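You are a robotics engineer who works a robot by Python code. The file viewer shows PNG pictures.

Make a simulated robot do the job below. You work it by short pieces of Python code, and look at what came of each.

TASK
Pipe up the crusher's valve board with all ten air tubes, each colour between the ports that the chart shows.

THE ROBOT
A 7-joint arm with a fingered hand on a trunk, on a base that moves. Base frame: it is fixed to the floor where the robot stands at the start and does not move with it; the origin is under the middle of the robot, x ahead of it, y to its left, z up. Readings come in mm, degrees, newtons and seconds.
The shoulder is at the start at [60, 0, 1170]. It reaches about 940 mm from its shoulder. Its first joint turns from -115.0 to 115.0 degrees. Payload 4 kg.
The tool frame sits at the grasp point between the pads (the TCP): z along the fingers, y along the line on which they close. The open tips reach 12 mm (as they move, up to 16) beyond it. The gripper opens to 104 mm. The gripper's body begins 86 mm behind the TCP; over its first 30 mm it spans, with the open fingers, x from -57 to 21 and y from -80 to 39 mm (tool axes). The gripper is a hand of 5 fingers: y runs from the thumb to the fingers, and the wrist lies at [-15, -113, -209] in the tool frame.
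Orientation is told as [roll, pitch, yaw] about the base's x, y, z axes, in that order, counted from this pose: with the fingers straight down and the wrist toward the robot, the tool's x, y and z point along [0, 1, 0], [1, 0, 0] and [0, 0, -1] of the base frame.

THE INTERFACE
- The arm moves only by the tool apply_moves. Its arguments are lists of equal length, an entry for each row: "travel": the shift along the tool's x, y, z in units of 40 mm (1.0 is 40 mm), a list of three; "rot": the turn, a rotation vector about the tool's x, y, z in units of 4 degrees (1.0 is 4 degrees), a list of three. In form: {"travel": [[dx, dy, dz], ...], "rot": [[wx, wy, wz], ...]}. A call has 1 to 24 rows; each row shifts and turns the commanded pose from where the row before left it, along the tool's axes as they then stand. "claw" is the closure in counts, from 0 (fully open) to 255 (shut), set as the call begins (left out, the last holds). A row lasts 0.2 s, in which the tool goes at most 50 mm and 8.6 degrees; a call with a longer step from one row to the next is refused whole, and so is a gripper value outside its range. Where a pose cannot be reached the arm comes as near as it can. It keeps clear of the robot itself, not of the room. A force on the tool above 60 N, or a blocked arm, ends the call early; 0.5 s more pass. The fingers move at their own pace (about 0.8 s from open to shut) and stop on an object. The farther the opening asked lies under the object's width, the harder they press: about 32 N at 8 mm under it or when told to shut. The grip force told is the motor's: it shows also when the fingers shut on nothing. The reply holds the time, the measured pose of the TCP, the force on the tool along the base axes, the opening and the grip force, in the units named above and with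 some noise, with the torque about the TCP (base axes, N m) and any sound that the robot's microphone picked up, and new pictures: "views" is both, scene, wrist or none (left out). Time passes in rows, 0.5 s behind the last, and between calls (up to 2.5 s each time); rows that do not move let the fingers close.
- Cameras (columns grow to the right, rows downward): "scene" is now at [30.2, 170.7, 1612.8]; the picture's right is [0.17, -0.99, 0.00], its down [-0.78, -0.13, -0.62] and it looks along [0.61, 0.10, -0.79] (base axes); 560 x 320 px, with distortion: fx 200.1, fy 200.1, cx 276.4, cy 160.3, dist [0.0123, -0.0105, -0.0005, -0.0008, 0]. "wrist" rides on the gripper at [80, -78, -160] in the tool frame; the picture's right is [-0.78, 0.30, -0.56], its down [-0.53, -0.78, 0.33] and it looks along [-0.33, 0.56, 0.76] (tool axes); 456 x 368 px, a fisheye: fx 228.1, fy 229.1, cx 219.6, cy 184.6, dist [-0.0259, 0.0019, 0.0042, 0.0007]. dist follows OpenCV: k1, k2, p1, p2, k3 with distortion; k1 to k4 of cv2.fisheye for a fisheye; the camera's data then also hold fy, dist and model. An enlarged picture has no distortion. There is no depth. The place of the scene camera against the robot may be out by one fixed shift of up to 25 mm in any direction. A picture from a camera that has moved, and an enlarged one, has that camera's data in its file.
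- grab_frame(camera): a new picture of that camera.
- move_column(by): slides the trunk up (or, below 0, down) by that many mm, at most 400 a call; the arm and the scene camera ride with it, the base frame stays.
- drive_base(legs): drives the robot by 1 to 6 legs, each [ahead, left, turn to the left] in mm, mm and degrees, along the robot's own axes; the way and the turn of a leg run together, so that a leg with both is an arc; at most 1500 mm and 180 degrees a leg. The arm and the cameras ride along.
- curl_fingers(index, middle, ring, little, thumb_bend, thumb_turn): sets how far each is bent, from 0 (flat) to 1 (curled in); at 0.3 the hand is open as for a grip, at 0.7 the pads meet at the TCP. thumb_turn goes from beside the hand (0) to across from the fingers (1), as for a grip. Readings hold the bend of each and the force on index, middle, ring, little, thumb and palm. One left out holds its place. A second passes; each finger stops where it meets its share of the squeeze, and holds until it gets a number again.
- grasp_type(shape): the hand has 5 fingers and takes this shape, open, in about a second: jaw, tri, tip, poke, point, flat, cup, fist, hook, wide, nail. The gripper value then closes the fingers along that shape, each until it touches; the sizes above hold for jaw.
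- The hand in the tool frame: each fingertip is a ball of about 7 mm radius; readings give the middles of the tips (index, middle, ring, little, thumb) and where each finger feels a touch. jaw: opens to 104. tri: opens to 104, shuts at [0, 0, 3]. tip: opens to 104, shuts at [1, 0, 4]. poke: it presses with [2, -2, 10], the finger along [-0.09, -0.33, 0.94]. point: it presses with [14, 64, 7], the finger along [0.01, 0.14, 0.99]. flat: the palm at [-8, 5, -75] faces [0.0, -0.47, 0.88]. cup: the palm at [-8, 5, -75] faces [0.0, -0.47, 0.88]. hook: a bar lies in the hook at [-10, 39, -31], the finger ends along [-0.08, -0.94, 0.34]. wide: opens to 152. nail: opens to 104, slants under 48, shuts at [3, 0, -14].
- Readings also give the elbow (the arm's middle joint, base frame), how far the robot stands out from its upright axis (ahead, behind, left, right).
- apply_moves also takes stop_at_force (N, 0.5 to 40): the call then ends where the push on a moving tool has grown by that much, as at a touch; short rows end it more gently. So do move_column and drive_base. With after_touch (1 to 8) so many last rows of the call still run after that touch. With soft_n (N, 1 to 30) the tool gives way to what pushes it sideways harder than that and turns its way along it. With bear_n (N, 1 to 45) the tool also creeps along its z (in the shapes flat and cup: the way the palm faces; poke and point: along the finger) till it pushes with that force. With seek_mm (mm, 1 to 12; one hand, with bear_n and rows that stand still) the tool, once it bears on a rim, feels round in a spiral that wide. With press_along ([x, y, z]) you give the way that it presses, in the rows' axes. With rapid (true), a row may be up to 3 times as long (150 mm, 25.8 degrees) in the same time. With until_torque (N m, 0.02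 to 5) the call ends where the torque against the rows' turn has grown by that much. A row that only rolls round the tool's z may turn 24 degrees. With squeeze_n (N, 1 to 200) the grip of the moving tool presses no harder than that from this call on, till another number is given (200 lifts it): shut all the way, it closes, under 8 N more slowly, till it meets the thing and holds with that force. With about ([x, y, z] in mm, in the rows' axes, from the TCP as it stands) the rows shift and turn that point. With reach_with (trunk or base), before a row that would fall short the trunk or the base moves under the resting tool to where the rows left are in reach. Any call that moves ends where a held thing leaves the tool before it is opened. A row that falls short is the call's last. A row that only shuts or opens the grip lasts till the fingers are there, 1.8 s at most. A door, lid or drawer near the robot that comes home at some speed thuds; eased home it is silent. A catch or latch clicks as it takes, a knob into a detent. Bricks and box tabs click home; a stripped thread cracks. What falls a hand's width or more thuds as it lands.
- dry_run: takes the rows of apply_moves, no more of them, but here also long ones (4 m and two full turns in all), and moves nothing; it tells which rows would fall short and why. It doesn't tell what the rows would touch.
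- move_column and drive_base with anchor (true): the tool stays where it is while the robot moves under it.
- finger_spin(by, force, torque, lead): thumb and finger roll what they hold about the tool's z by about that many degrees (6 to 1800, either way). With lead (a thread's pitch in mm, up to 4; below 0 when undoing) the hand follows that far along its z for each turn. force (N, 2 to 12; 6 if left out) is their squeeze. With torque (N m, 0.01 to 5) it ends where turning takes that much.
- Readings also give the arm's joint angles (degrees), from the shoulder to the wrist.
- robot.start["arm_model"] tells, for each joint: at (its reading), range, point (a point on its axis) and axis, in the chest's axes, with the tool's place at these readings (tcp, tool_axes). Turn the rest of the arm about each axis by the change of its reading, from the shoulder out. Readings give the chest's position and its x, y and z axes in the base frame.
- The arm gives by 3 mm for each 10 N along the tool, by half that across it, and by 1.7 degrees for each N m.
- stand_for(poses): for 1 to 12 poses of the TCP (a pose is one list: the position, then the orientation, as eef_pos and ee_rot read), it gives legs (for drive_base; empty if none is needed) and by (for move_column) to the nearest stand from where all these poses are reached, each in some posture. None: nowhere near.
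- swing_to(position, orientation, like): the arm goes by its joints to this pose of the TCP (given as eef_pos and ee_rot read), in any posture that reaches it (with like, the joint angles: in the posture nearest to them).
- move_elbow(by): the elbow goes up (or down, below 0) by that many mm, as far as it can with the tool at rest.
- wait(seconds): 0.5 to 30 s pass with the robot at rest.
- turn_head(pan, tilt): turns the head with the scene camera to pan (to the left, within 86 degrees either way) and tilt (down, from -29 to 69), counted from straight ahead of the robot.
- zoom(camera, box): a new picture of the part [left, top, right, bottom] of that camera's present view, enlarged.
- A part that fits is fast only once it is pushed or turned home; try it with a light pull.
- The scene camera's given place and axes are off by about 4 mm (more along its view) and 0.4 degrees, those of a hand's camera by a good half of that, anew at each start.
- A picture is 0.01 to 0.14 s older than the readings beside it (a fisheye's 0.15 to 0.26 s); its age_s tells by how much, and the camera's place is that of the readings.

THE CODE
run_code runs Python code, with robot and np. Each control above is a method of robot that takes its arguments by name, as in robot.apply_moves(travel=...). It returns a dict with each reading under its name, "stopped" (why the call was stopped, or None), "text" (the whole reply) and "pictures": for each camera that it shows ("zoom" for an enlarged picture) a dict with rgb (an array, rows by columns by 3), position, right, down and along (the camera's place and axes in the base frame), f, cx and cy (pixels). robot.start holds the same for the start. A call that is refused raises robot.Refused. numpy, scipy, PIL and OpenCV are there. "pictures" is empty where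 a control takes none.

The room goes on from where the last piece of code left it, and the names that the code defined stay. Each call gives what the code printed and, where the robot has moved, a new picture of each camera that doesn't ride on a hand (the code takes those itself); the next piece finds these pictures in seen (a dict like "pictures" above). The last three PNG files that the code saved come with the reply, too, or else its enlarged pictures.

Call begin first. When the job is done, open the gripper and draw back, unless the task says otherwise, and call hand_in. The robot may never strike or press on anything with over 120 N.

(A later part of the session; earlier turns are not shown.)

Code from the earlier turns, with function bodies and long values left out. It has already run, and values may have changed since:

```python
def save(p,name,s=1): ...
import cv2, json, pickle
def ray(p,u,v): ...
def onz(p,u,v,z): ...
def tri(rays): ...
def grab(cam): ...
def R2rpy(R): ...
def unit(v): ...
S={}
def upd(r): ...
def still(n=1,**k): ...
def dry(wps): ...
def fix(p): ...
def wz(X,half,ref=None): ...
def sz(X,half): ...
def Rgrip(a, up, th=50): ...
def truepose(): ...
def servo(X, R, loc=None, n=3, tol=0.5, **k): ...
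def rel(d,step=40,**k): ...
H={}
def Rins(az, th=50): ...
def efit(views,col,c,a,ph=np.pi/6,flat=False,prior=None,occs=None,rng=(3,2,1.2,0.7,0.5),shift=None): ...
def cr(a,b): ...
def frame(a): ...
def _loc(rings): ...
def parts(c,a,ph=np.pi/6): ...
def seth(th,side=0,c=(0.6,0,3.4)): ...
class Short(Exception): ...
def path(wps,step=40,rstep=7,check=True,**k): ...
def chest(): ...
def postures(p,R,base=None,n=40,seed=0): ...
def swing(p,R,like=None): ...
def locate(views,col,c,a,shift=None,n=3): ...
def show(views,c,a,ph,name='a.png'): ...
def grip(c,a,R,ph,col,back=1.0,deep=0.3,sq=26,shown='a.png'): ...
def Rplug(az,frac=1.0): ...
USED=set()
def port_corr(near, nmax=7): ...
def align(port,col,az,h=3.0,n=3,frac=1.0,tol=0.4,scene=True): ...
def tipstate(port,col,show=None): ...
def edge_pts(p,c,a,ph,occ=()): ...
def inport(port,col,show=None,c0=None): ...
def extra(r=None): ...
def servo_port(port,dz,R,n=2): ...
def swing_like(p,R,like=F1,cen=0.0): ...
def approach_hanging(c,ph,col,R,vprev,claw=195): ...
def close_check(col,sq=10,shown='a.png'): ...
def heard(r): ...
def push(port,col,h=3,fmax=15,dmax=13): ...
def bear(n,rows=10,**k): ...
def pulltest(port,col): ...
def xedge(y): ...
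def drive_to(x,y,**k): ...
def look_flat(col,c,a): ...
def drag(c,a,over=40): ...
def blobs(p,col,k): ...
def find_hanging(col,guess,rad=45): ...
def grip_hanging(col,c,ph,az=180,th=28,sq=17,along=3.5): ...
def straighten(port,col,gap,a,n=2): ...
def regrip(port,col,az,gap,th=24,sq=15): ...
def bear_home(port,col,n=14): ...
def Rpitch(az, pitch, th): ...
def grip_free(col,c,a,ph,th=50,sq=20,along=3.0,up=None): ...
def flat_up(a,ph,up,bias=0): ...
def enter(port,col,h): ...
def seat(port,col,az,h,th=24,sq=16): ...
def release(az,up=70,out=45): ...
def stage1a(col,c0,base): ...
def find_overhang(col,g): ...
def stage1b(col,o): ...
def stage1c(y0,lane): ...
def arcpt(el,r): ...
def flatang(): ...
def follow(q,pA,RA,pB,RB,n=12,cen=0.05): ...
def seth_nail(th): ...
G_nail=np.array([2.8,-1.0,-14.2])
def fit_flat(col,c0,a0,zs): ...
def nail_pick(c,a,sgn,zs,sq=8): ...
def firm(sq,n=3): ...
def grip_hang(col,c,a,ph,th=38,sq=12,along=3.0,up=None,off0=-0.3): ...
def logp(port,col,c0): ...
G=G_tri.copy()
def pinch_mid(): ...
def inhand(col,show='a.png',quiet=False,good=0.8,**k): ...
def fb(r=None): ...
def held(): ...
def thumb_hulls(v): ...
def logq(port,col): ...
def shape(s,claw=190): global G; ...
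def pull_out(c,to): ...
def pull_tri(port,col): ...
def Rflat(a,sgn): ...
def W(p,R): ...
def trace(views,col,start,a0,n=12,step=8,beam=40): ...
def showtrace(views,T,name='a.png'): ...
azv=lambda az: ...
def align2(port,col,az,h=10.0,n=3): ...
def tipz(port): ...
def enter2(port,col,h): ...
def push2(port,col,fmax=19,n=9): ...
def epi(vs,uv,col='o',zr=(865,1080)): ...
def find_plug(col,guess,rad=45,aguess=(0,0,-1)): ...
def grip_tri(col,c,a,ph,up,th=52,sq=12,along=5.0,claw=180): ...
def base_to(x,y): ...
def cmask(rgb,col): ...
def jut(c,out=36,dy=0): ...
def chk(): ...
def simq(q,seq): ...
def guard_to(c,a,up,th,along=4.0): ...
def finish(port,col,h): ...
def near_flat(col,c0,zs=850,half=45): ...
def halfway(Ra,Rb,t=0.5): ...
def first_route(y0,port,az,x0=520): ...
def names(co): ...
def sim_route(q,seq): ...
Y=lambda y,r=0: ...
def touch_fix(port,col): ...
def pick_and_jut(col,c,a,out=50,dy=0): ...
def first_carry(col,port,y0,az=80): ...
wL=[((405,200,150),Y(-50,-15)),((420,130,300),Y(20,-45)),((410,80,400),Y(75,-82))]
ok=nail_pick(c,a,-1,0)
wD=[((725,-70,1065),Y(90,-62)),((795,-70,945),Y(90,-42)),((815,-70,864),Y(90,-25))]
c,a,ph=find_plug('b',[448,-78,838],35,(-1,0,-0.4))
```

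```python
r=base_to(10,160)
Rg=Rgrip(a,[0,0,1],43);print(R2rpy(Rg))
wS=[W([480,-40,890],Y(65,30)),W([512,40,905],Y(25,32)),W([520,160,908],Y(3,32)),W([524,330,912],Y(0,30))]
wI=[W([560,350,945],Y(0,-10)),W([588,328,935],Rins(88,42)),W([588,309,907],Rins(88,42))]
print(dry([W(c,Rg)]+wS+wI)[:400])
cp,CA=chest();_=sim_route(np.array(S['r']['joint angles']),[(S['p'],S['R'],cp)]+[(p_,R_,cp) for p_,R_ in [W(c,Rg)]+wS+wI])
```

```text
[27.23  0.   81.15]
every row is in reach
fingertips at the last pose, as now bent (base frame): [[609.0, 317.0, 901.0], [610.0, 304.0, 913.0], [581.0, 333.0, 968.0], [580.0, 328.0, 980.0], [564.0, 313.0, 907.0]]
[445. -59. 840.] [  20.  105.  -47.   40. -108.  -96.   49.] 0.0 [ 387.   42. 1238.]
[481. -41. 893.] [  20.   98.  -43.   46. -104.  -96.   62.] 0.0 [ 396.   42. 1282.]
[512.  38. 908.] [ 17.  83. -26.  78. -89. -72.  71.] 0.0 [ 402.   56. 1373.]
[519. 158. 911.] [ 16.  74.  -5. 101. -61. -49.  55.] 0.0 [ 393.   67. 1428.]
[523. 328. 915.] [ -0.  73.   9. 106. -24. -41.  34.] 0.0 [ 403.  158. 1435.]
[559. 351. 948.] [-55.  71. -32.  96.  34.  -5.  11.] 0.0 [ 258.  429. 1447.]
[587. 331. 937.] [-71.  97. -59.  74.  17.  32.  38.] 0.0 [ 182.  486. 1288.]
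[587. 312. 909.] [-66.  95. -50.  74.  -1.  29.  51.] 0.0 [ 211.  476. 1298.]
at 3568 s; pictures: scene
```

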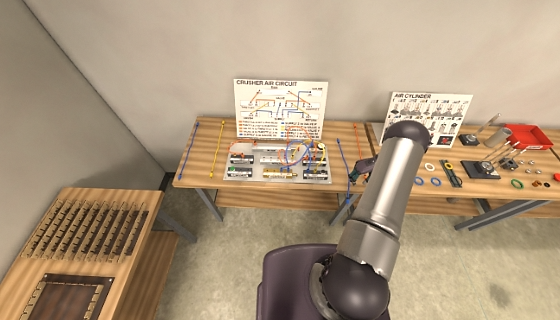

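```python
ok=grip_tri('b',c,a,ph,up=[0,0,1],th=43,along=3.2,deep=0.8);print(ok,S['r']['joint angles'])
```

```text
rpy [27.23  0.   81.15]
  open: along 3.8 off -0.6 y -0.1 q 0.99 moved [ 0.05  0.11 -0.6 ] F [-0.17, -0.33, -0.12]
  w 5.7 gf 12.4 tips [7.8, 7.2, 3.9] [-8.4, 8.3, 4.1] [0.9, -12.6, 2.5] ff 5.3 6.1 11.1 F [-0.02, 0.1, -0.09]
inhand c [ 2.14 -0.64  7.57] theta 41.1 side -2.1 along 4.6 off 1.3 world a [-0.92  0.11 -0.37] q 0.93
True [29.7, 99.5, -17.7, 38.8, -139.3, -86.9, 55.5]
at 3577 s; pictures: scene, b.png, c.png
```

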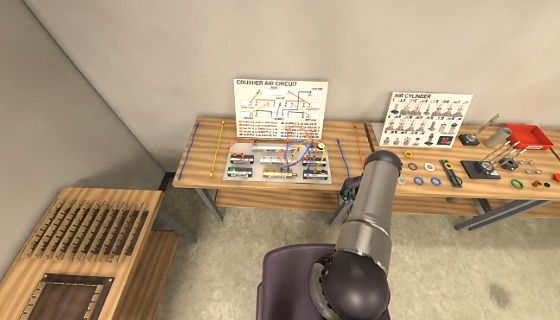

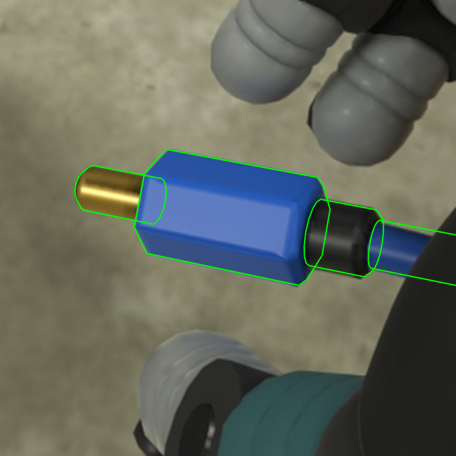

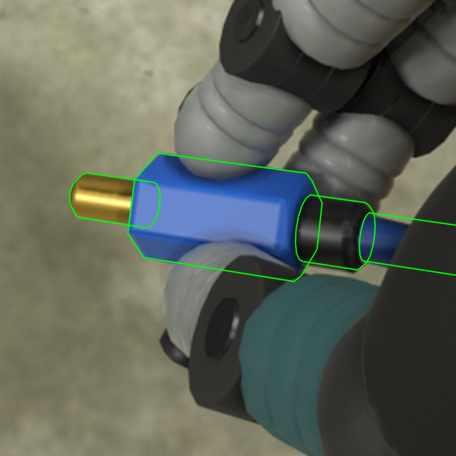

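```python
path(wS,step=20,rstep=6);chk();print(S['r']['joint angles'])
inhand('b','c.png',good=0.6);save(sz(np.array([540,150,880.]),48),'b.png');save(fix(grab('wrist')),'a.png')
```

```text
w 4.9 gf 11.8 tips [9.2, 7.7, 4.1] [-8.4, 8.3, 4.1] [-0.2, -13.4, 2.9] ff 4.8 6.1 10.4 F [-0.2, 0.0, -0.1]
[4.1, 73.7, 13.5, 106.3, -21.7, -40.0, 26.8]
inhand c [ 2.08 -0.46  8.01] theta 39.0 side -3.6 along 4.6 off 1.4 world a [-0.06  0.93 -0.36] q 0.95
at 3584 s; pictures: scene, c.png, b.png, a.png
```

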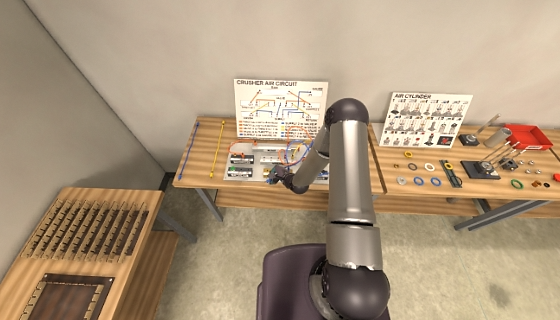

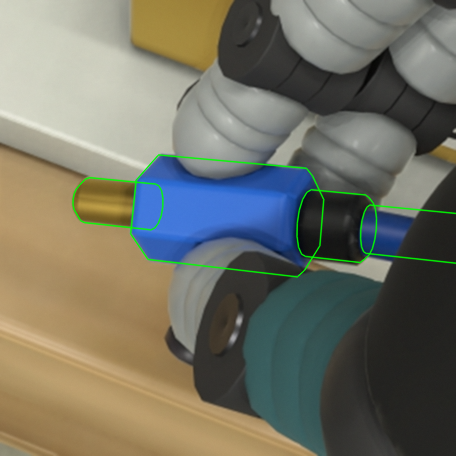

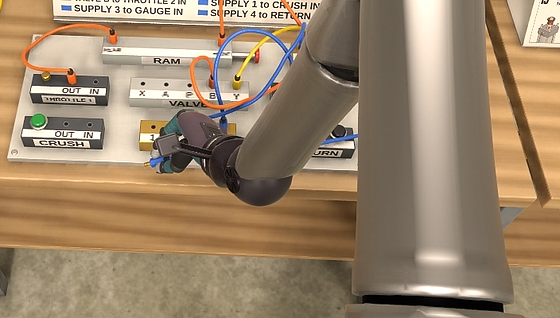

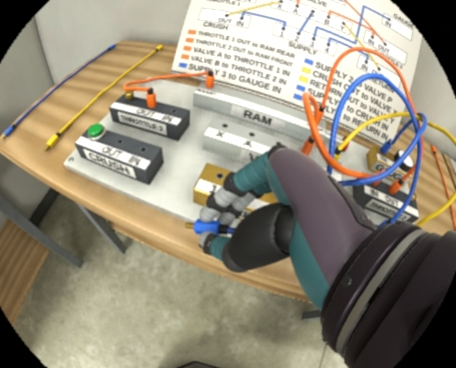

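```python
Ru=Rplug(88,0.6)
path([W([555,345,945],halfway(S['R'],Ru,0.55)),W([585,328,938],Ru),W([588,312,927],Ru)],step=15,rstep=6);chk();still(1)
h=align2('S2','b',88,n=2);print(h,S['r']['mean force']);fb()
if held() and abs(S['r']['mean force'][2])<2.0:
    ok=finish('S2','b',h);print(ok)
```

```text
w 4.9 gf 8.7 tips [9.0, 6.7, 4.3] [-9.3, 7.0, 4.0] [1.4, -13.3, 2.8] ff 3.1 3.9 6.7 F [0.3, -0.5, -0.3]
tip-port [ 1.12  1.46 10.01] tilt 5.0 th 42.3 side 1.6 along 3.9 q 0.73 7 F [-0.88, -0.09, -0.39]
tip-port [-0.23 -0.32  9.65] tilt 1.2 th 41.6 side 2.3 along 3.9 q 0.70 7 F [-0.38, -0.19, -0.03]
final tip-port [-0.4   0.5   3.02] 5
3.021545475696712 [-0.18, 0.37, -0.43]
  w 5.0 gf 8.5 tips [9.1, 7.1, 3.7] [-8.7, 7.5, 4.8] [-0.2, -13.5, 3.6] ff 2.6 5.6 7.3 F [-0.18, 0.37, -0.43]
  depth -0.6 [-0.16 -0.36 -0.08]
  depth 0.4 [-0.61 -0.08  2.68]
  depth 1.7 [-1.92 -0.36  6.28]
  depth 3.2 [-1.51  0.28  3.84]
  depth 4.0 [-1.44  0.26  4.49]
  depth 4.1 [-0.7   0.6   3.18]
  depth 5.0 [-1.04  0.24  3.91]
  depth 5.8 [-1.11  0.11  6.88]
  gap 5.3 a [ 0.05 -0.04 -1.  ] q 0.87 F None G-axis [2.23 1.56 3.21] []
  w 5.2 gf 12.3 tips [8.7, 6.4, 2.6] [-7.4, 8.6, 4.1] [-0.8, -11.7, 2.7] ff 5.5 10.6 11.7 F [0.3, 0.5, 5.6]
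  push [-0.02  0.93  8.53] []
  push [ 1.78  0.63 13.63] []
  push [ 1.48  0.53 10.53] ['heard: snap']
  gap 0.4 a [ 0.06 -0.01 -1.  ] q 0.80 F [2.08, 1.42, 10.62] G-axis [1.87 1.75 3.18] []
  w 5.3 gf 12.2 tips [8.7, 6.4, 2.6] [-7.4, 8.6, 4.1] [-0.3, -11.8, 1.8] ff 7.4 11.1 11.5 F [2.08, 1.42, 10.62]
  gap 0.5 a [ 0.07  0.02 -1.  ] q 0.81 F [0.53, 2.63, -4.61] G-axis [1.31 1.05 4.51] []
pull [0.53, 2.63, -4.61] 0.5046564698412794
True
at 3609 s; pictures: scene, a.png, b.png, c.png
```

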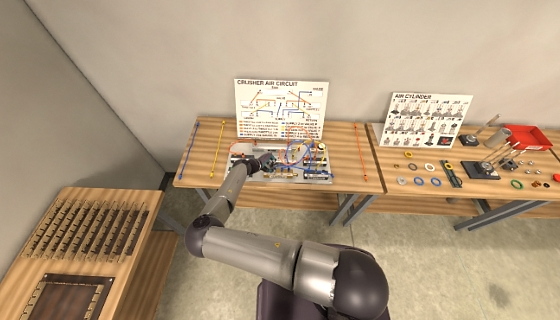

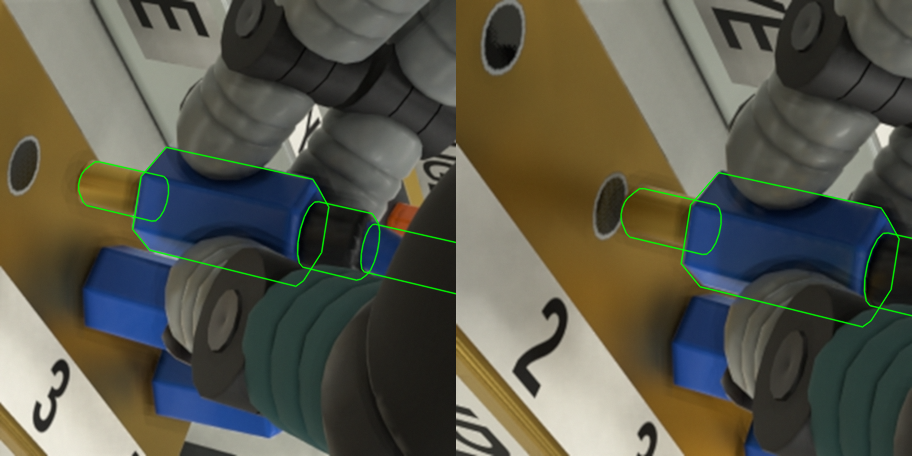

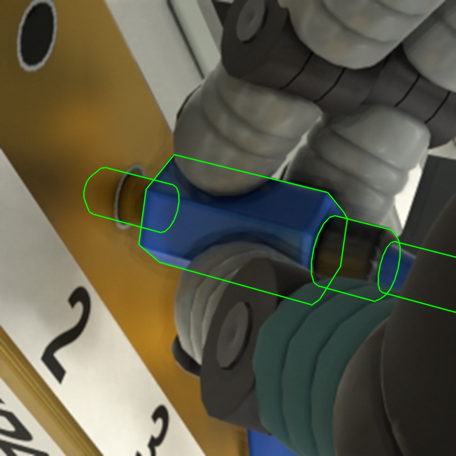

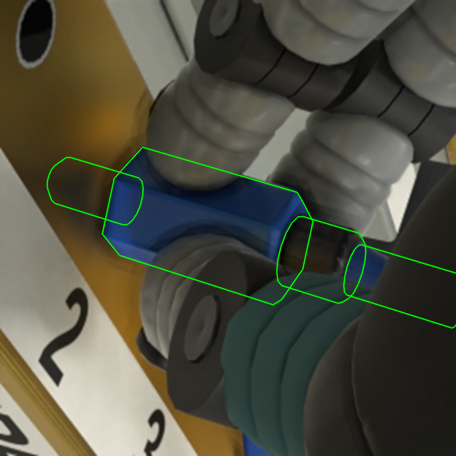

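```python
rel([0,0.6,-1.5]);still(4,claw=192);USED.add('S2');fb()
rel(azv(90)*18+[0,0,14],step=5);print(S['r']['contact_force'])
rel(azv(100)*35+[0,0,40],step=10);print(S['r']['contact_force'])
rel([-90,20,100],step=25);print(S['p'],S['r']['contact_force']);still(2)
save(sz(np.array([560,170,900.]),48),'b.png');w=fix(grab('wrist'));save(wz(np.array([560,170,900.]),80,w),'a.png')
```

```text
w 27.7 gf 0.0 tips [8.4, 20.1, 3.2] [-8.1, 20.3, 4.0] [0.0, -19.4, 2.2] ff 0.1 0.1 0.0 F [0.19, 0.26, -0.69]
[-0.6, 0.1, -0.3]
[-0.6, -0.1, 0.1]
[ 491.2  385.9 1067. ] [-0.2, 0.6, -0.5]
at 3616 s; pictures: scene, b.png, a.png
```

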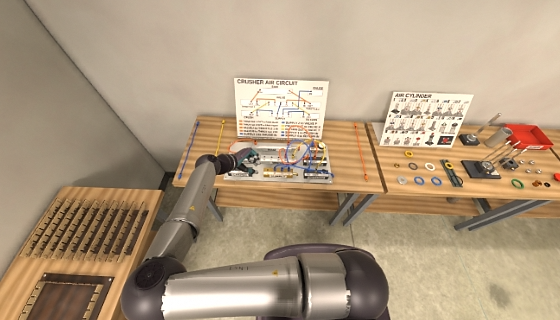

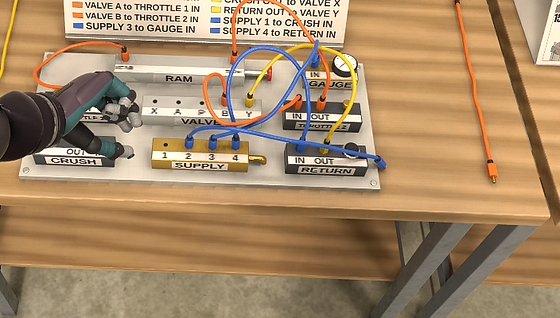

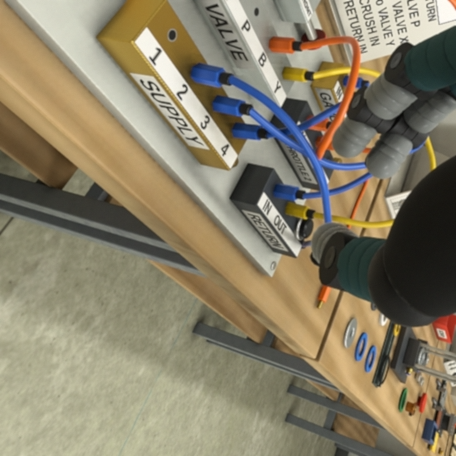

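```python
rel([-50,-100,60],step=30)
r=drive_to(10,130)
r=swing_like([450,-30,1100],Rins(180,35));print(S['p'],S['r']['joint angles'],r['stopped'])
path([([490,-40,975],Rins(185,35))],step=30);still(3)
w=fix(grab('wrist'));v=wz(np.array([560,0,890.]),50,w);s=sz(np.array([560,0,890.]),14);save(np.hstack([v['rgb'],cv2.resize(s['rgb'],(798,456))]),'a.png')
```

```text
[ 451.1  -29.8 1100.1] [44.2, 40.0, -0.7, 112.9, -117.2, -57.6, -17.1] None
at 3628 s; pictures: scene, a.png
```

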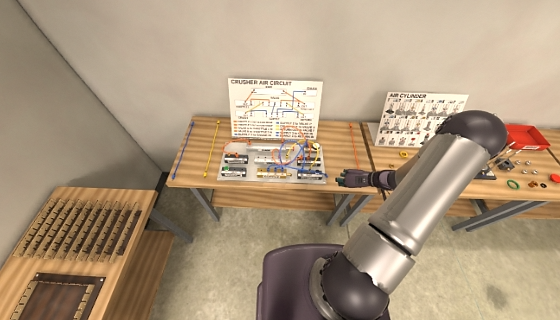

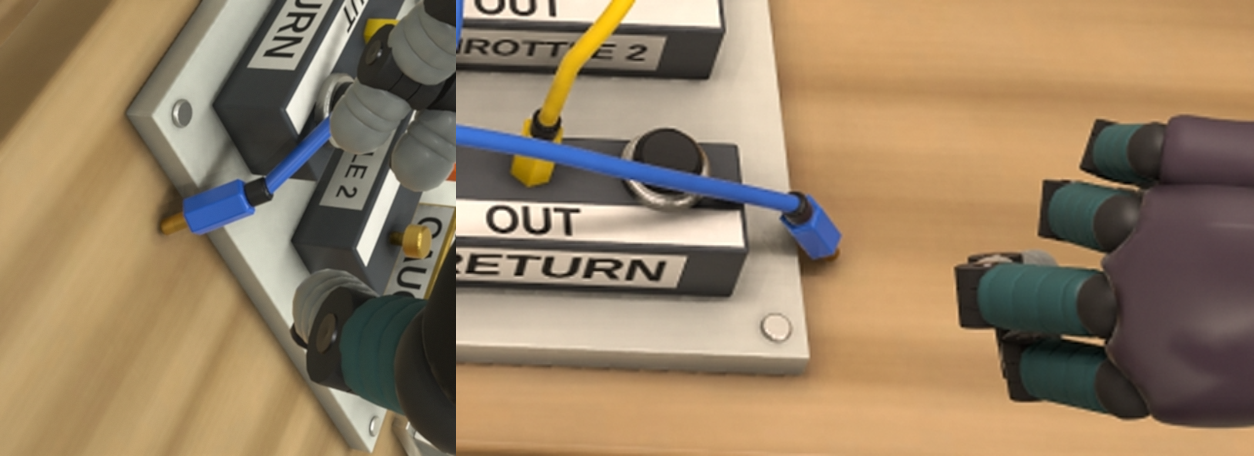

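```python
k=320/456
X,e=tri([ray(v,219,208),ray(s,(815-456)*k,231*k)]);T,e2=tri([ray(v,162,228),ray(s,(836-456)*k,258*k)]);print(X,e,T,e2)
v=wz(X,26,w);s=sz(X,8)
c,a,ph=locate([v,s],'b',X,unit(T-X),shift=[1e-3,0.8]);show([v,s],c,a,ph,'c.png')
w2=wz(np.array([560,0,890.]),50,w);print('block corner',onz(w2,284,140,892),'plate corner',onz(w2,150,108,861))
```

```text
[570.41   6.63 870.97] [0.9873483502063566, 0.9873483502065842] [570.79  -4.14 852.59] [0.7271963201947768, 0.727196320194904]
plug c [572.54   7.83 870.14] a [ 0.05 -0.49 -0.87] q [0.91 0.78] shift [ 0.    0.   -0.4   0.29]
block corner [559.99  29.34 892.  ] plate corner [528.38  14.45 861.  ]
at 3628 s; pictures: c.png
```

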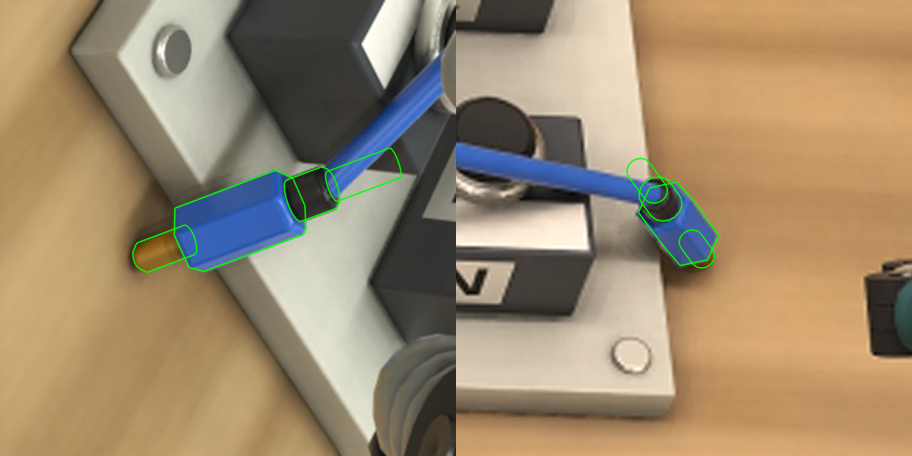

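```python
Rv=Y(0,0);g=np.array([572.5,5.0,873.5])
path([W([540,-20,990],Y(45,-10)),W(g+[0,-3,60],Rv)],step=25,claw=186);print(S['r']['joint angles'])
servo(g+[0,-1,22],Rv,n=2,step=10)
v=wz(c,40);save(v,'a.png')
r=rel(g-(truepose()[0]+truepose()[1]@G),step=4,stop_at_force=3);still(2);print(S['r']['mean force'],truepose()[0]+truepose()[1]@G)
save(wz(c,40),'b.png')
```

```text
[19.2, 63.5, -0.6, 99.9, -33.4, -22.1, 16.1]
[-0.01, 0.22, 0.43] [573.31   4.35 873.24]
at 3637 s; pictures: scene, a.png, b.png
```

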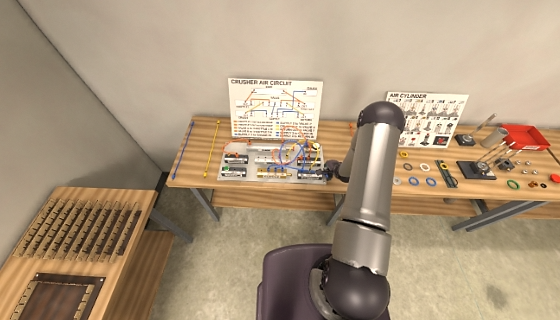

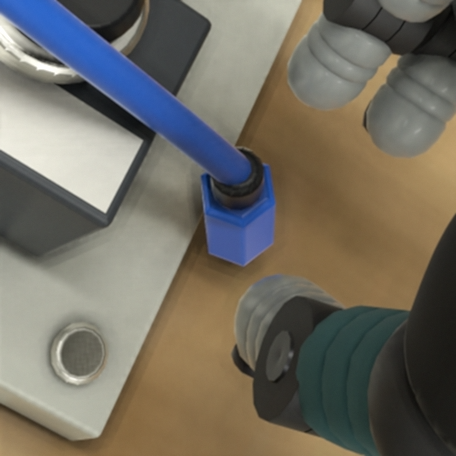

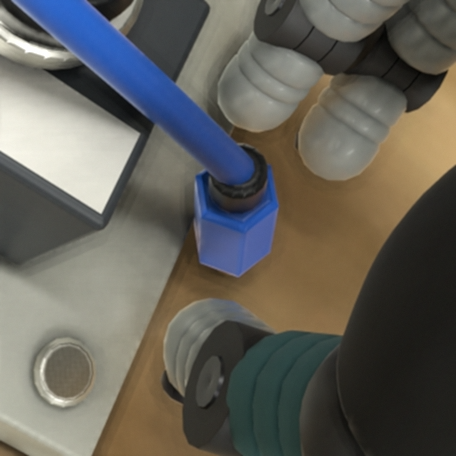

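```python
rel([0,3,0.5],step=3);still(7,claw=255,squeeze_n=9);fb();save(wz(c,40),'a.png')
if held():
    rel([-3,-4,22],step=6);chk();rel([-20,0,22],step=10);chk()
    path([W([510,45,925],Rv),W([455,150,900],Y(15,0)),W([440,235,800],Y(30,0))],step=16);chk();print(S['r']['joint angles'])
    save(fix(grab('wrist')),'b.png')
```

```text
w 6.0 gf 9.7 tips [8.9, 8.2, 4.2] [-9.2, 6.3, 3.1] [0.4, -13.4, 3.1] ff 4.9 3.3 7.2 F [0.26, 0.09, 0.41]
  w 6.1 gf 8.9 tips [8.9, 8.2, 4.2] [-9.2, 6.3, 3.1] [0.4, -13.4, 3.1] ff 5.7 2.5 7.5 F [-0.4, -0.2, 0.1]
  w 6.1 gf 9.3 tips [8.9, 8.2, 4.2] [-9.2, 6.3, 3.1] [0.4, -13.4, 3.1] ff 5.7 2.5 7.6 F [-0.4, 0.7, -0.8]
  w 4.5 gf 9.3 tips [9.0, 8.2, 4.6] [-9.2, 6.3, 3.1] [0.4, -13.4, 3.1] ff 6.1 1.8 7.5 F [0.4, 0.2, 0.2]
[-9.3, 85.3, -1.1, 106.2, -17.5, -48.1, -4.4]
at 3648 s; pictures: scene, a.png, b.png
```

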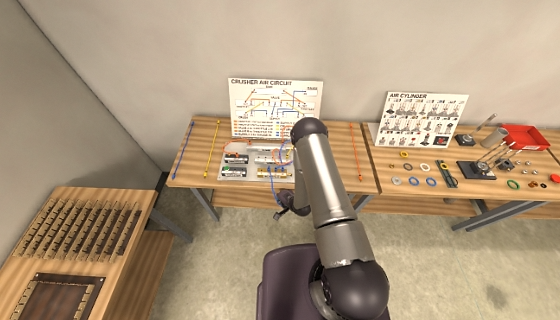

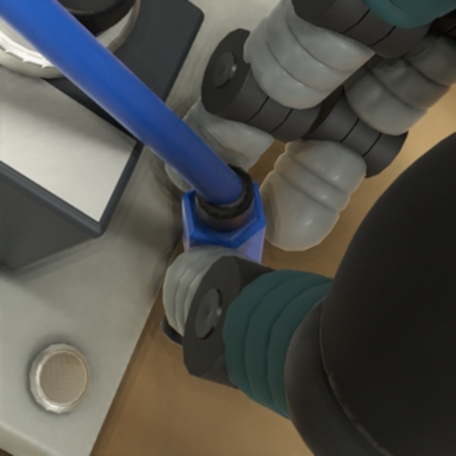

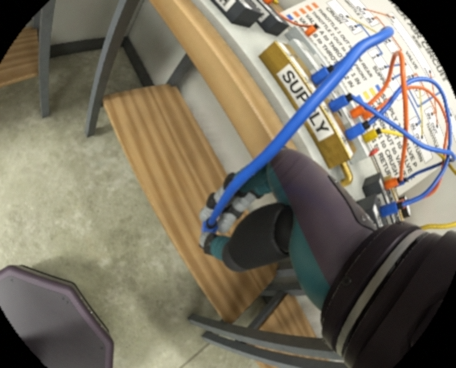

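```python
rel([0,30,-30],step=15);still(4,claw=170);rel([-15,-50,30],step=15);rel([-10,-20,200],step=35)
r=drive_to(10,380)
r=swing_like([410,230,1100],Rins(180,40));print(S['p'],S['r']['joint angles'],r['stopped'])
path([([385,230,1000],Rins(180,45))],step=35)
save(sz(np.array([580,280,900.]),45),'c.png')
r=upd(robot.move_column(by=-210));still(2)
w=fix(grab('wrist'));save(w,'a.png');s=sz(np.array([470,290,760.]),45);save(s,'b.png')
```

```text
[ 410.1  228.5 1100.4] [53.9, 38.9, 4.3, 120.5, -116.0, -56.2, -28.7] None
at 3665 s; pictures: scene, c.png, a.png, b.png
```

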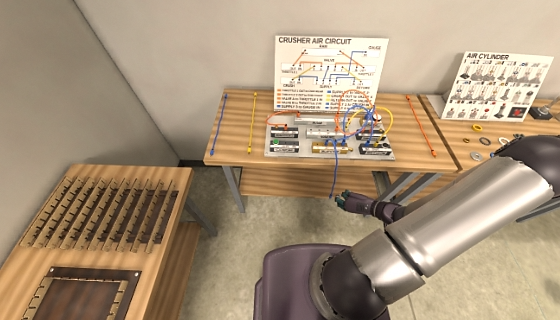

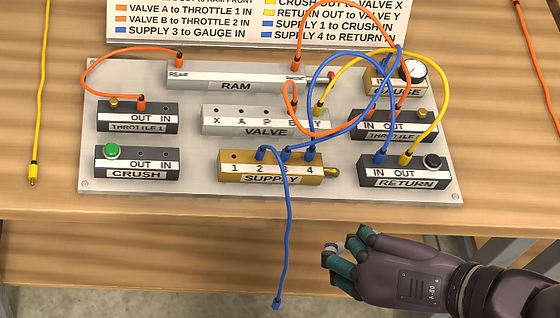

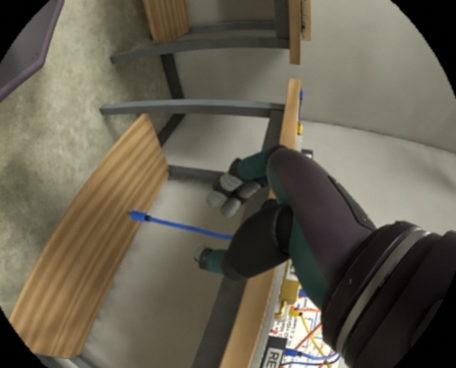

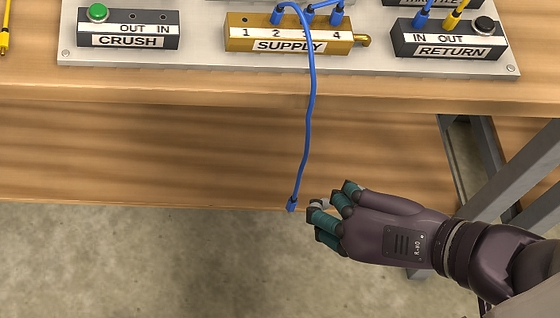

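```python
def grab_hanging(col,X,th=42,along=3.8,deep=0.5):
    dz=(X[2]+60)-S['p'][2]
    if dz<-70: r=upd(robot.move_column(by=float(dz+60)))
    path([([400,X[1]-15,X[2]+60],Rins(180,45))],step=25,claw=180);still(4)
    c,a,ph=find_plug(col,X,25);print(c,a,xedge(c[1])-c[0],S['r']['joint angles'])
    return grip_tri(col,c,a,ph,up=[-1,0,0],th=th,along=along,deep=deep)
X,e=tri([ray(w,138,216),ray(s,291,204)]);print(X,e)
print(grab_hanging('b',X))
```

```text
[456.6  253.99 654.37] [0.25600143805854264, 0.25600143805855674]
plug c [454.49 255.31 657.16] a [-0.08 -0.04 -1.  ] q [0.86 0.95] shift [-0.   -0.    0.92 -0.72]
[454.49 255.31 657.16] [-0.08 -0.04 -1.  ] 53.84596655968522 [59.8, 70.3, 6.6, 111.5, -104.4, -49.5, -59.2]
rpy [-37.18   2.27  90.  ]
  open: along 4.5 off -1.1 y 0.6 q 0.04 moved [ 0.58 -0.19  0.32] F [0.27, -0.35, -0.42]
PLUG NOT WHERE EXPECTED
False
at 3674 s; pictures: scene, c.png, b.png
```

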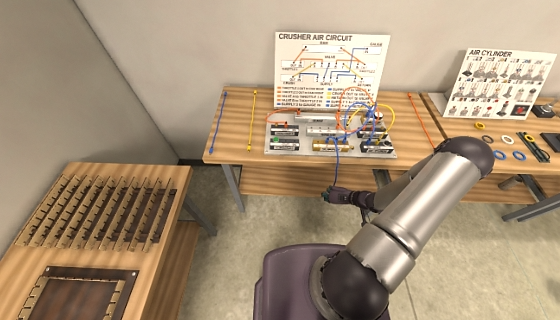

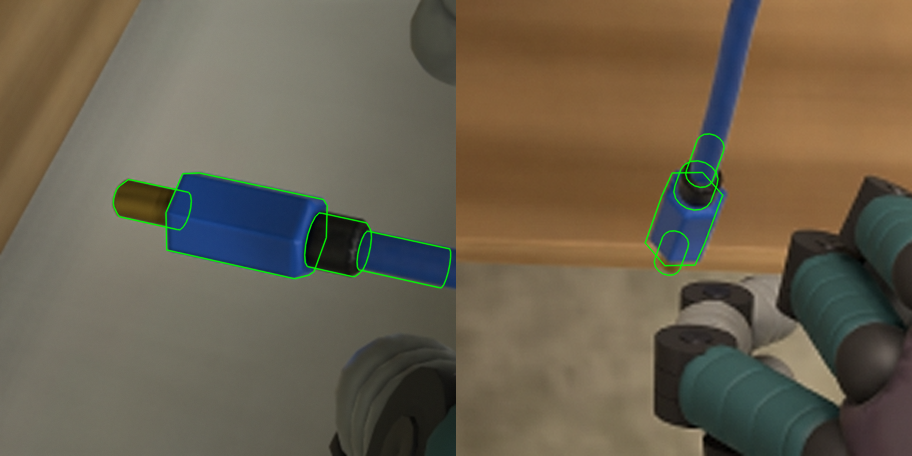

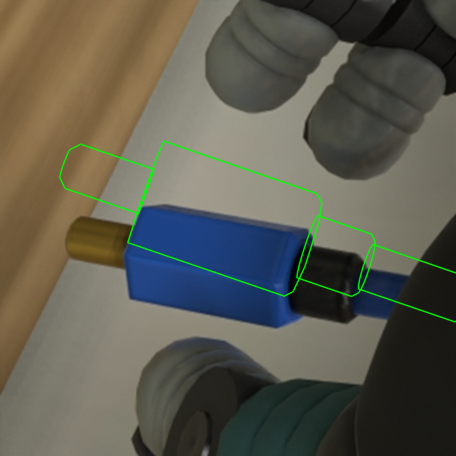

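```python
rel([-40,0,5],step=10);upd(robot.wait(seconds=3))
path([([400,X[1]-15,X[2]+60],Rins(180,45))],step=25,claw=180);upd(robot.wait(seconds=2))
c,a,ph=find_plug('b',X,25);upd(robot.wait(seconds=0.7));c2,a2,ph=find_plug('b',X,25)
if np.linalg.norm(c-c2)<1.5: print(grip_tri('b',c2,a2,ph,up=[-1,0,0],th=49,along=3.8,deep=0.5))
```

```text
plug c [457.33 256.27 654.76] a [-0.08 -0.04 -1.  ] q [0.95 0.94] shift [-0.    0.   -0.49 -0.03]
plug c [457.38 256.27 654.73] a [-0.08 -0.04 -1.  ] q [0.95 0.94] shift [-0.    0.   -0.47 -0.02]
rpy [-44.3    2.15  90.  ]
  open: along 4.6 off -0.5 y 0.4 q 1.00 moved [0.59 0.26 0.52] F [-0.02, -0.09, -0.26]
  w 6.3 gf 8.3 tips [9.7, 5.4, 3.4] [-9.4, 7.8, 3.9] [0.5, -13.4, 2.2] ff 2.8 4.5 7.4 F [0.09, -0.14, 0.0]
inhand c [ 2.47 -2.55  7.3 ] theta 39.8 side -2.0 along 4.8 off 1.1 world a [ 0.08 -0.07 -0.99] q 0.77
True
at 3690 s; pictures: scene, b.png, c.png
```

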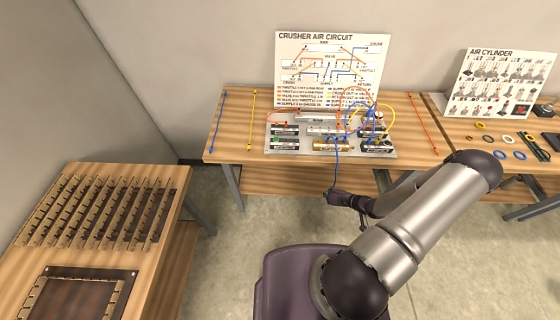

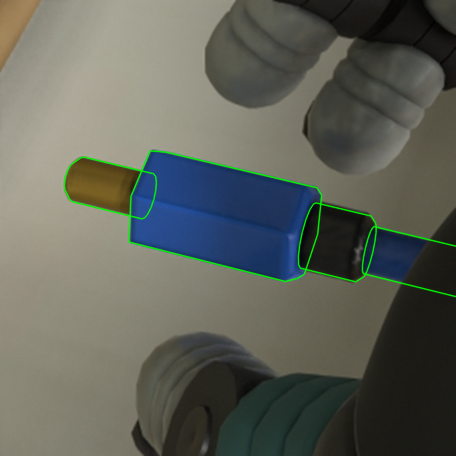

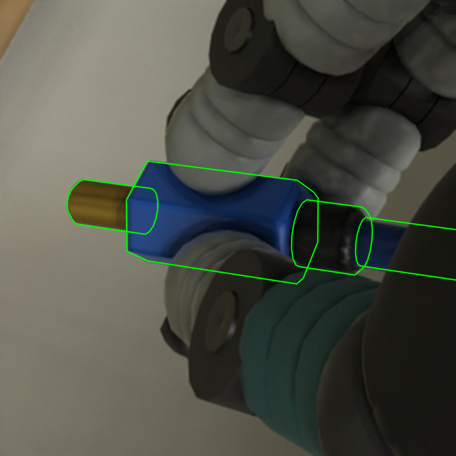

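```python
Ru=Rplug(180,0.5)
path([W([440,280,690],Ru)],step=12,rstep=3);chk()
r=upd(robot.move_column(by=190));chk()
path([W([430,340,960],Ru),W([480,365,1010],Ru),W([590,355,1010],Ru)],step=18);chk();still(1)
inhand('b','c.png',good=0.6);save(sz(np.array([600,290,960.]),45),'b.png');save(fix(grab('wrist')),'a.png');print(S['r']['joint angles'])
```

```text
w 6.3 gf 8.5 tips [9.7, 5.4, 3.4] [-9.4, 7.8, 3.9] [0.5, -13.4, 2.2] ff 2.8 4.6 7.4 F [-0.2, 0.9, 0.1]
  w 6.3 gf 8.2 tips [9.7, 5.4, 3.4] [-9.4, 7.8, 3.9] [0.5, -13.4, 2.2] ff 2.7 4.6 7.3 F [-0.1, -0.4, 0.1]
  w 6.4 gf 8.3 tips [9.7, 5.4, 3.4] [-9.4, 7.8, 3.9] [0.5, -13.4, 2.2] ff 2.7 4.4 7.1 F [-0.5, 0.1, -0.8]
inhand c [ 1.72 -1.83  8.89] theta 38.4 side -1.4 along 5.6 off 2.6 world a [ 0.02 -0.   -1.  ] q 0.79
[36.9, 55.3, 21.3, 103.9, -101.6, -34.5, -21.4]
at 3699 s; pictures: scene, c.png, b.png, a.png
```

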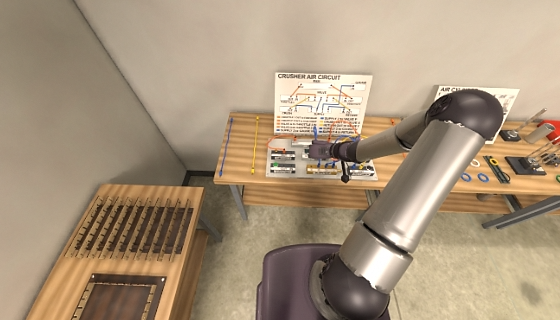

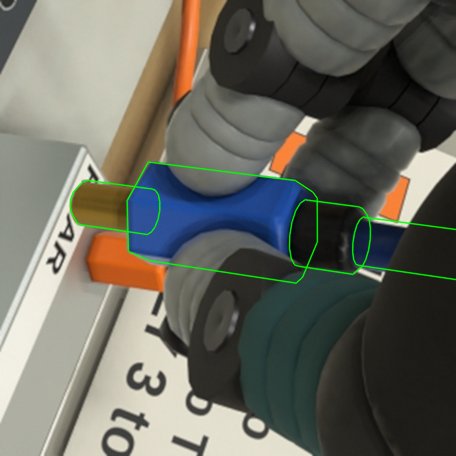

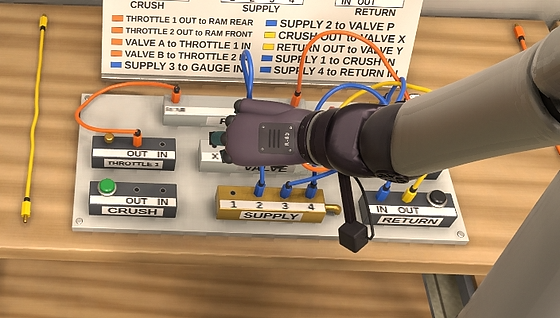

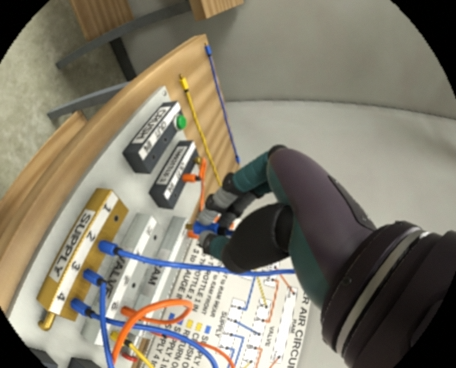

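```python
path([W([655,345,1000],Rplug(165,0.6)),W([672,300,975],Rplug(152,0.6)),W([670,288,945],Rplug(150))],step=12,rstep=4);chk();still(2)
inhand('b','c.png',good=0.6);save(sz(np.array([620,290,960.]),40),'b.png');save(fix(grab('wrist')),'a.png');print(S['r']['joint angles'],S['r']['mean force'])
```

```text
w 6.4 gf 8.3 tips [9.7, 5.4, 3.4] [-9.4, 7.8, 3.9] [0.5, -13.4, 2.2] ff 3.2 4.7 7.5 F [0.7, 0.9, 0.3]
inhand c [ 0.77 -1.02  9.16] theta 5.3 side 13.7 along 6.3 off 0.1 world a [ 0.58 -0.04 -0.81] q 0.37
[31.5, 66.9, 19.6, 91.6, -57.2, -24.1, -41.3] [-0.29, 1.12, 1.48]
at 3702 s; pictures: scene, c.png, b.png, a.png
```

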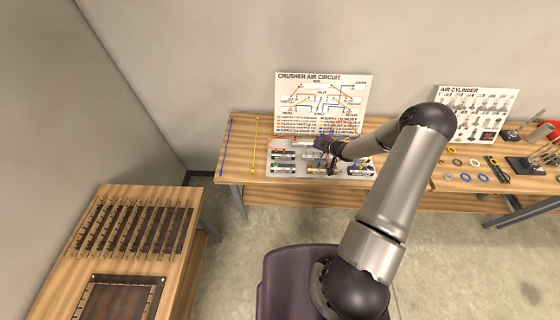

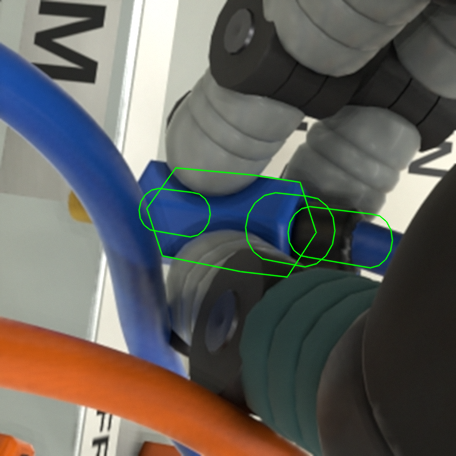

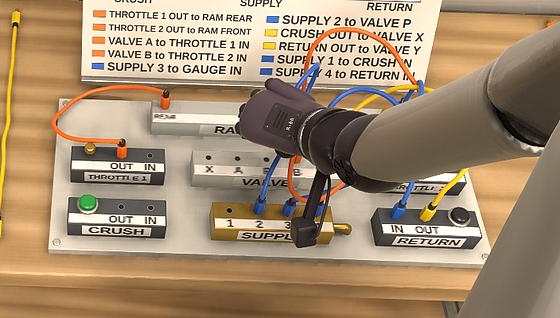

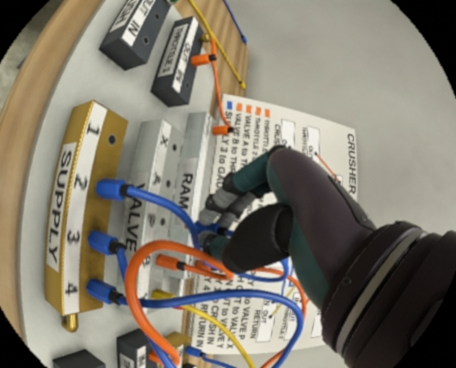

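```python
t=np.radians(38.6);H['a']=unit(np.array([np.sin(t),-0.03,np.cos(t)]));H['c']=np.array([2.2,-2.2,8.0])
path([W([672,305,985],Rplug(145))],step=12);chk()
r=base_to(30,480);chk()
wP=[W([675,310,985],Rplug(115)),W([674,305,975],Rplug(85)),W([671,290,945],Rplug(85))];print(dry(wP)[:200])
path(wP,step=12,rstep=5);chk();still(2)
inhand('b','c.png',good=0.6);save(sz(np.array([620,290,960.]),40),'b.png');save(fix(grab('wrist')),'a.png');print(S['r']['joint angles'],S['r']['mean force'])
```

```text
w 6.4 gf 7.8 tips [9.7, 5.4, 3.4] [-9.4, 7.8, 3.9] [0.5, -13.4, 2.2] ff 2.9 4.5 7.3 F [-0.2, 0.2, 0.4]
  w 6.4 gf 8.7 tips [9.7, 5.4, 3.4] [-9.4, 7.8, 3.9] [0.5, -13.4, 2.2] ff 3.0 4.6 7.2 F [0.5, -0.2, 0.5]
every row is in reach
fingertips at the last pose, as now bent (base frame): [[676.0, 298.0, 940.0], [677.0, 283.0, 950.0], [665.0, 314.0, 1014.0], [664.0, 308.0, 1025.0], [657.0, 294.0, 945.0]]
  w 1.4 gf 9.8 tips [9.2, 3.5, 3.5] [-8.8, 8.2, 4.7] [1.0, -12.7, 3.2] ff 3.7 6.2 9.2 F [1.0, 0.0, -0.8]
inhand c [ 1.77 -2.78  9.45] theta 38.7 side -2.4 along 5.4 off 2.6 world a [-0.01  0.   -1.  ] q 0.81
[-11.0, 69.9, -24.1, 87.3, 57.5, -20.2, -59.8] [0.18, 0.57, -0.27]
at 3711 s; pictures: scene, c.png, b.png, a.png
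```

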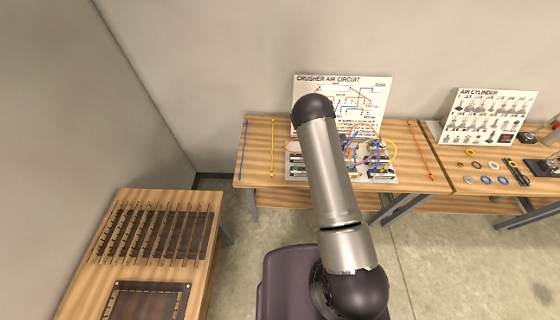

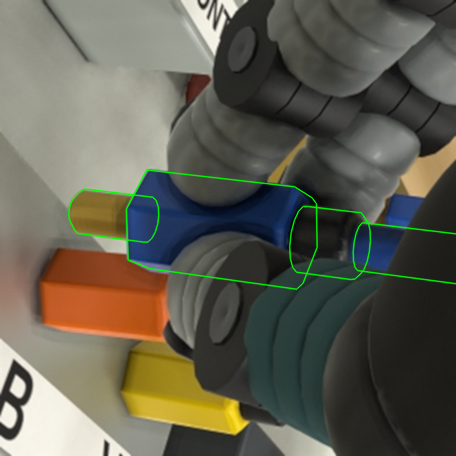

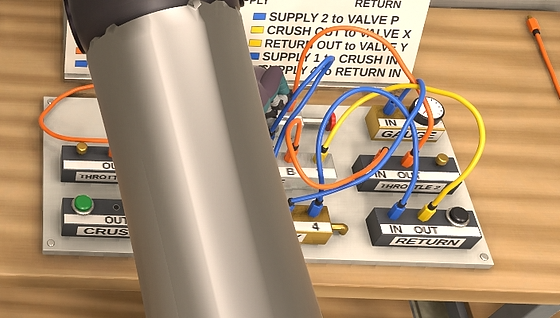

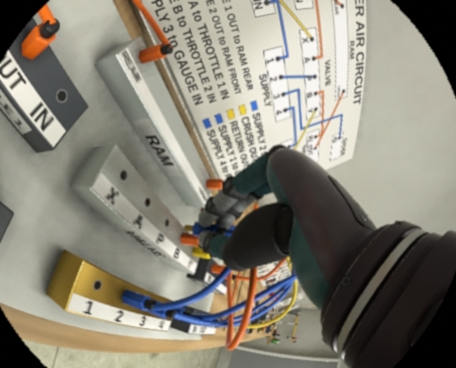

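```python
h=align2('P','b',85,n=2);print(h,S['r']['mean force']);fb()
if held() and abs(S['r']['mean force'][2])<2.0:
    ok=finish('P','b',h);print(ok)
```

```text
tip-port [-2.45  2.65 22.93] tilt 0.5 th 38.7 side -2.4 along 5.4 q 0.81 5 F [0.18, 0.57, -0.27]
tip-port [-0.85 -2.06 11.93] tilt 0.5 th 38.6 side -2.4 along 5.2 q 0.80 4 F [-0.1, 0.05, 0.17]
tip-port [ 0.31 -0.06  9.96] tilt 0.7 th 38.8 side -2.7 along 5.4 q 0.81 5 F [0.08, 0.06, -0.13]
final tip-port [-0.08 -0.4   1.92] 3
1.9230962512787073 [0.09, -0.12, -0.28]
  w 1.4 gf 9.1 tips [9.2, 3.5, 3.5] [-8.8, 8.2, 4.7] [1.0, -12.7, 3.2] ff 3.6 6.2 9.1 F [0.09, -0.12, -0.28]
  depth 0.6 [-0.28  0.6   1.25]
  depth 1.0 [0.03 0.53 2.5 ]
  depth 3.2 [0.25 1.14 3.78]
  depth 4.2 [-0.31  1.29  4.09]
  depth 4.7 [-0.03  1.62  5.62]
  depth 4.7 [0.14 0.73 3.95]
  depth 5.7 [-0.76  1.12  6.13]
  depth 5.7 [-0.56  0.96  6.27]
  gap 6.0 a [-0.01 -0.07 -1.  ] q 0.84 F None G-axis [4.12 3.26 5.04] []
  w 0.1 gf 11.6 tips [9.1, 1.1, 4.0] [-10.2, 7.4, 4.6] [0.1, -13.0, 2.8] ff 4.3 9.4 12.4 F [1.3, 1.3, 5.6]
  push [-0.39  1.42  8.68] []
  push [-0.29  0.22  9.38] []
  push [-2.09  0.32 11.58] []
  push [-0.49  0.62  9.78] ['heard: snap']
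  gap 0.7 a [ 0.01 -0.12 -0.99] q 0.59 F [-0.69, 0.73, 9.59] G-axis [3.39 4.   3.58] []
  w 0.1 gf 11.6 tips [7.8, -0.3, 3.2] [-10.0, 8.0, 6.2] [-1.4, -12.0, 3.7] ff 4.6 11.1 12.9 F [-0.69, 0.73, 9.59]
  gap -0.0 a [-0.01 -0.06 -1.  ] q 0.73 F [0.83, -2.0, -5.48] G-axis [2.36 4.06 8.28] []
pull [0.83, -2.0, -5.48] -0.004886871816779603
True
at 3734 s; pictures: scene, a.png, b.png, c.png
```

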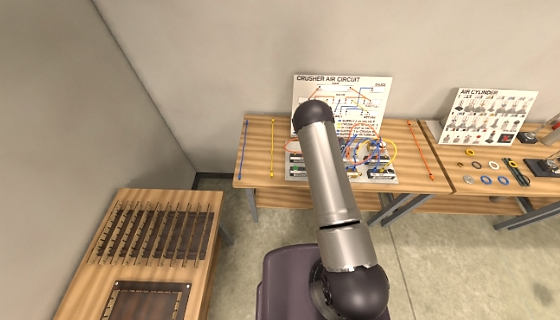

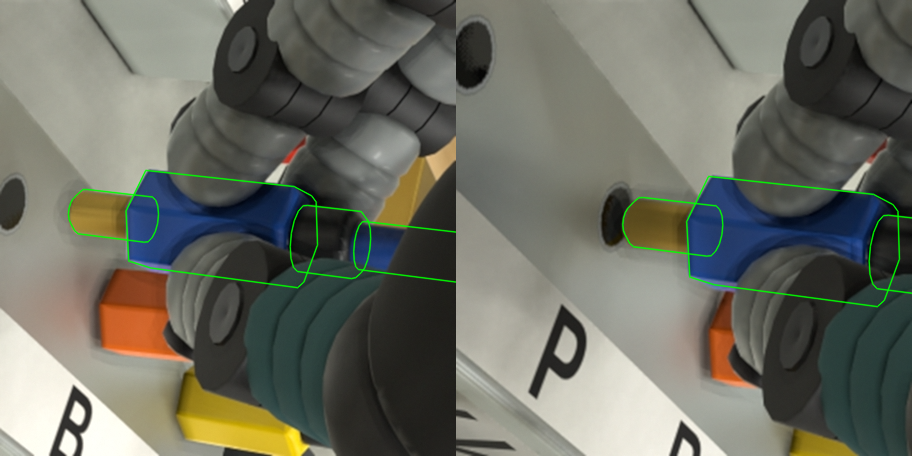

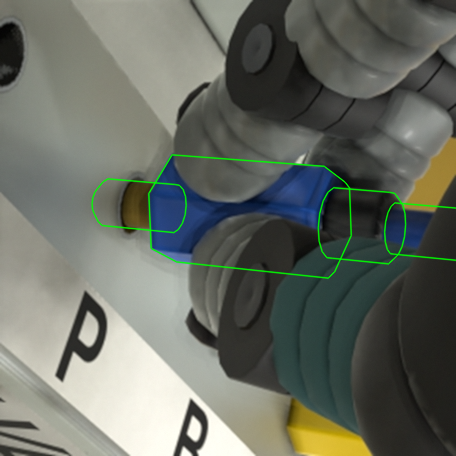

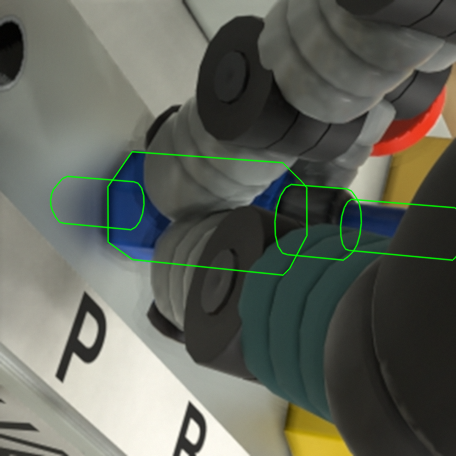

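```python
rel([0,-0.5,-2]);still(4,claw=192);USED.add('P');fb()
rel(azv(85)*18+[0,0,14],step=5);print(S['r']['contact_force'])
rel(azv(95)*40+[0,0,40],step=10);print(S['r']['contact_force'])
rel([-120,120,90],step=25);print(S['p'],S['r']['contact_force']);still(2)
r=drive_to(10,380)
r=swing_like([420,250,1150],Rins(180,40));print(S['p'],S['r']['joint angles'],r['stopped'])
save(sz(np.array([640,340,930.]),48),'b.png');w=fix(grab('wrist'));save(cv2.resize(w['rgb'],None,fx=2,fy=2),'a.png')
```

```text
w 26.3 gf 0.0 tips [9.0, 20.8, 4.0] [-8.0, 20.0, 4.7] [-0.1, -21.3, 3.2] ff 0.0 0.1 0.1 F [-0.01, 0.01, -0.67]
[0.4, -0.5, 0.0]
[-0.6, 0.6, -0.1]
[ 550.   472.4 1059.5] [-0.1, 0.2, -0.8]
[ 418.5  249.3 1149.3] [50.3, 23.7, 3.4, 122.9, -118.6, -61.8, -15.8] None
at 3750 s; pictures: scene, b.png, a.png
```

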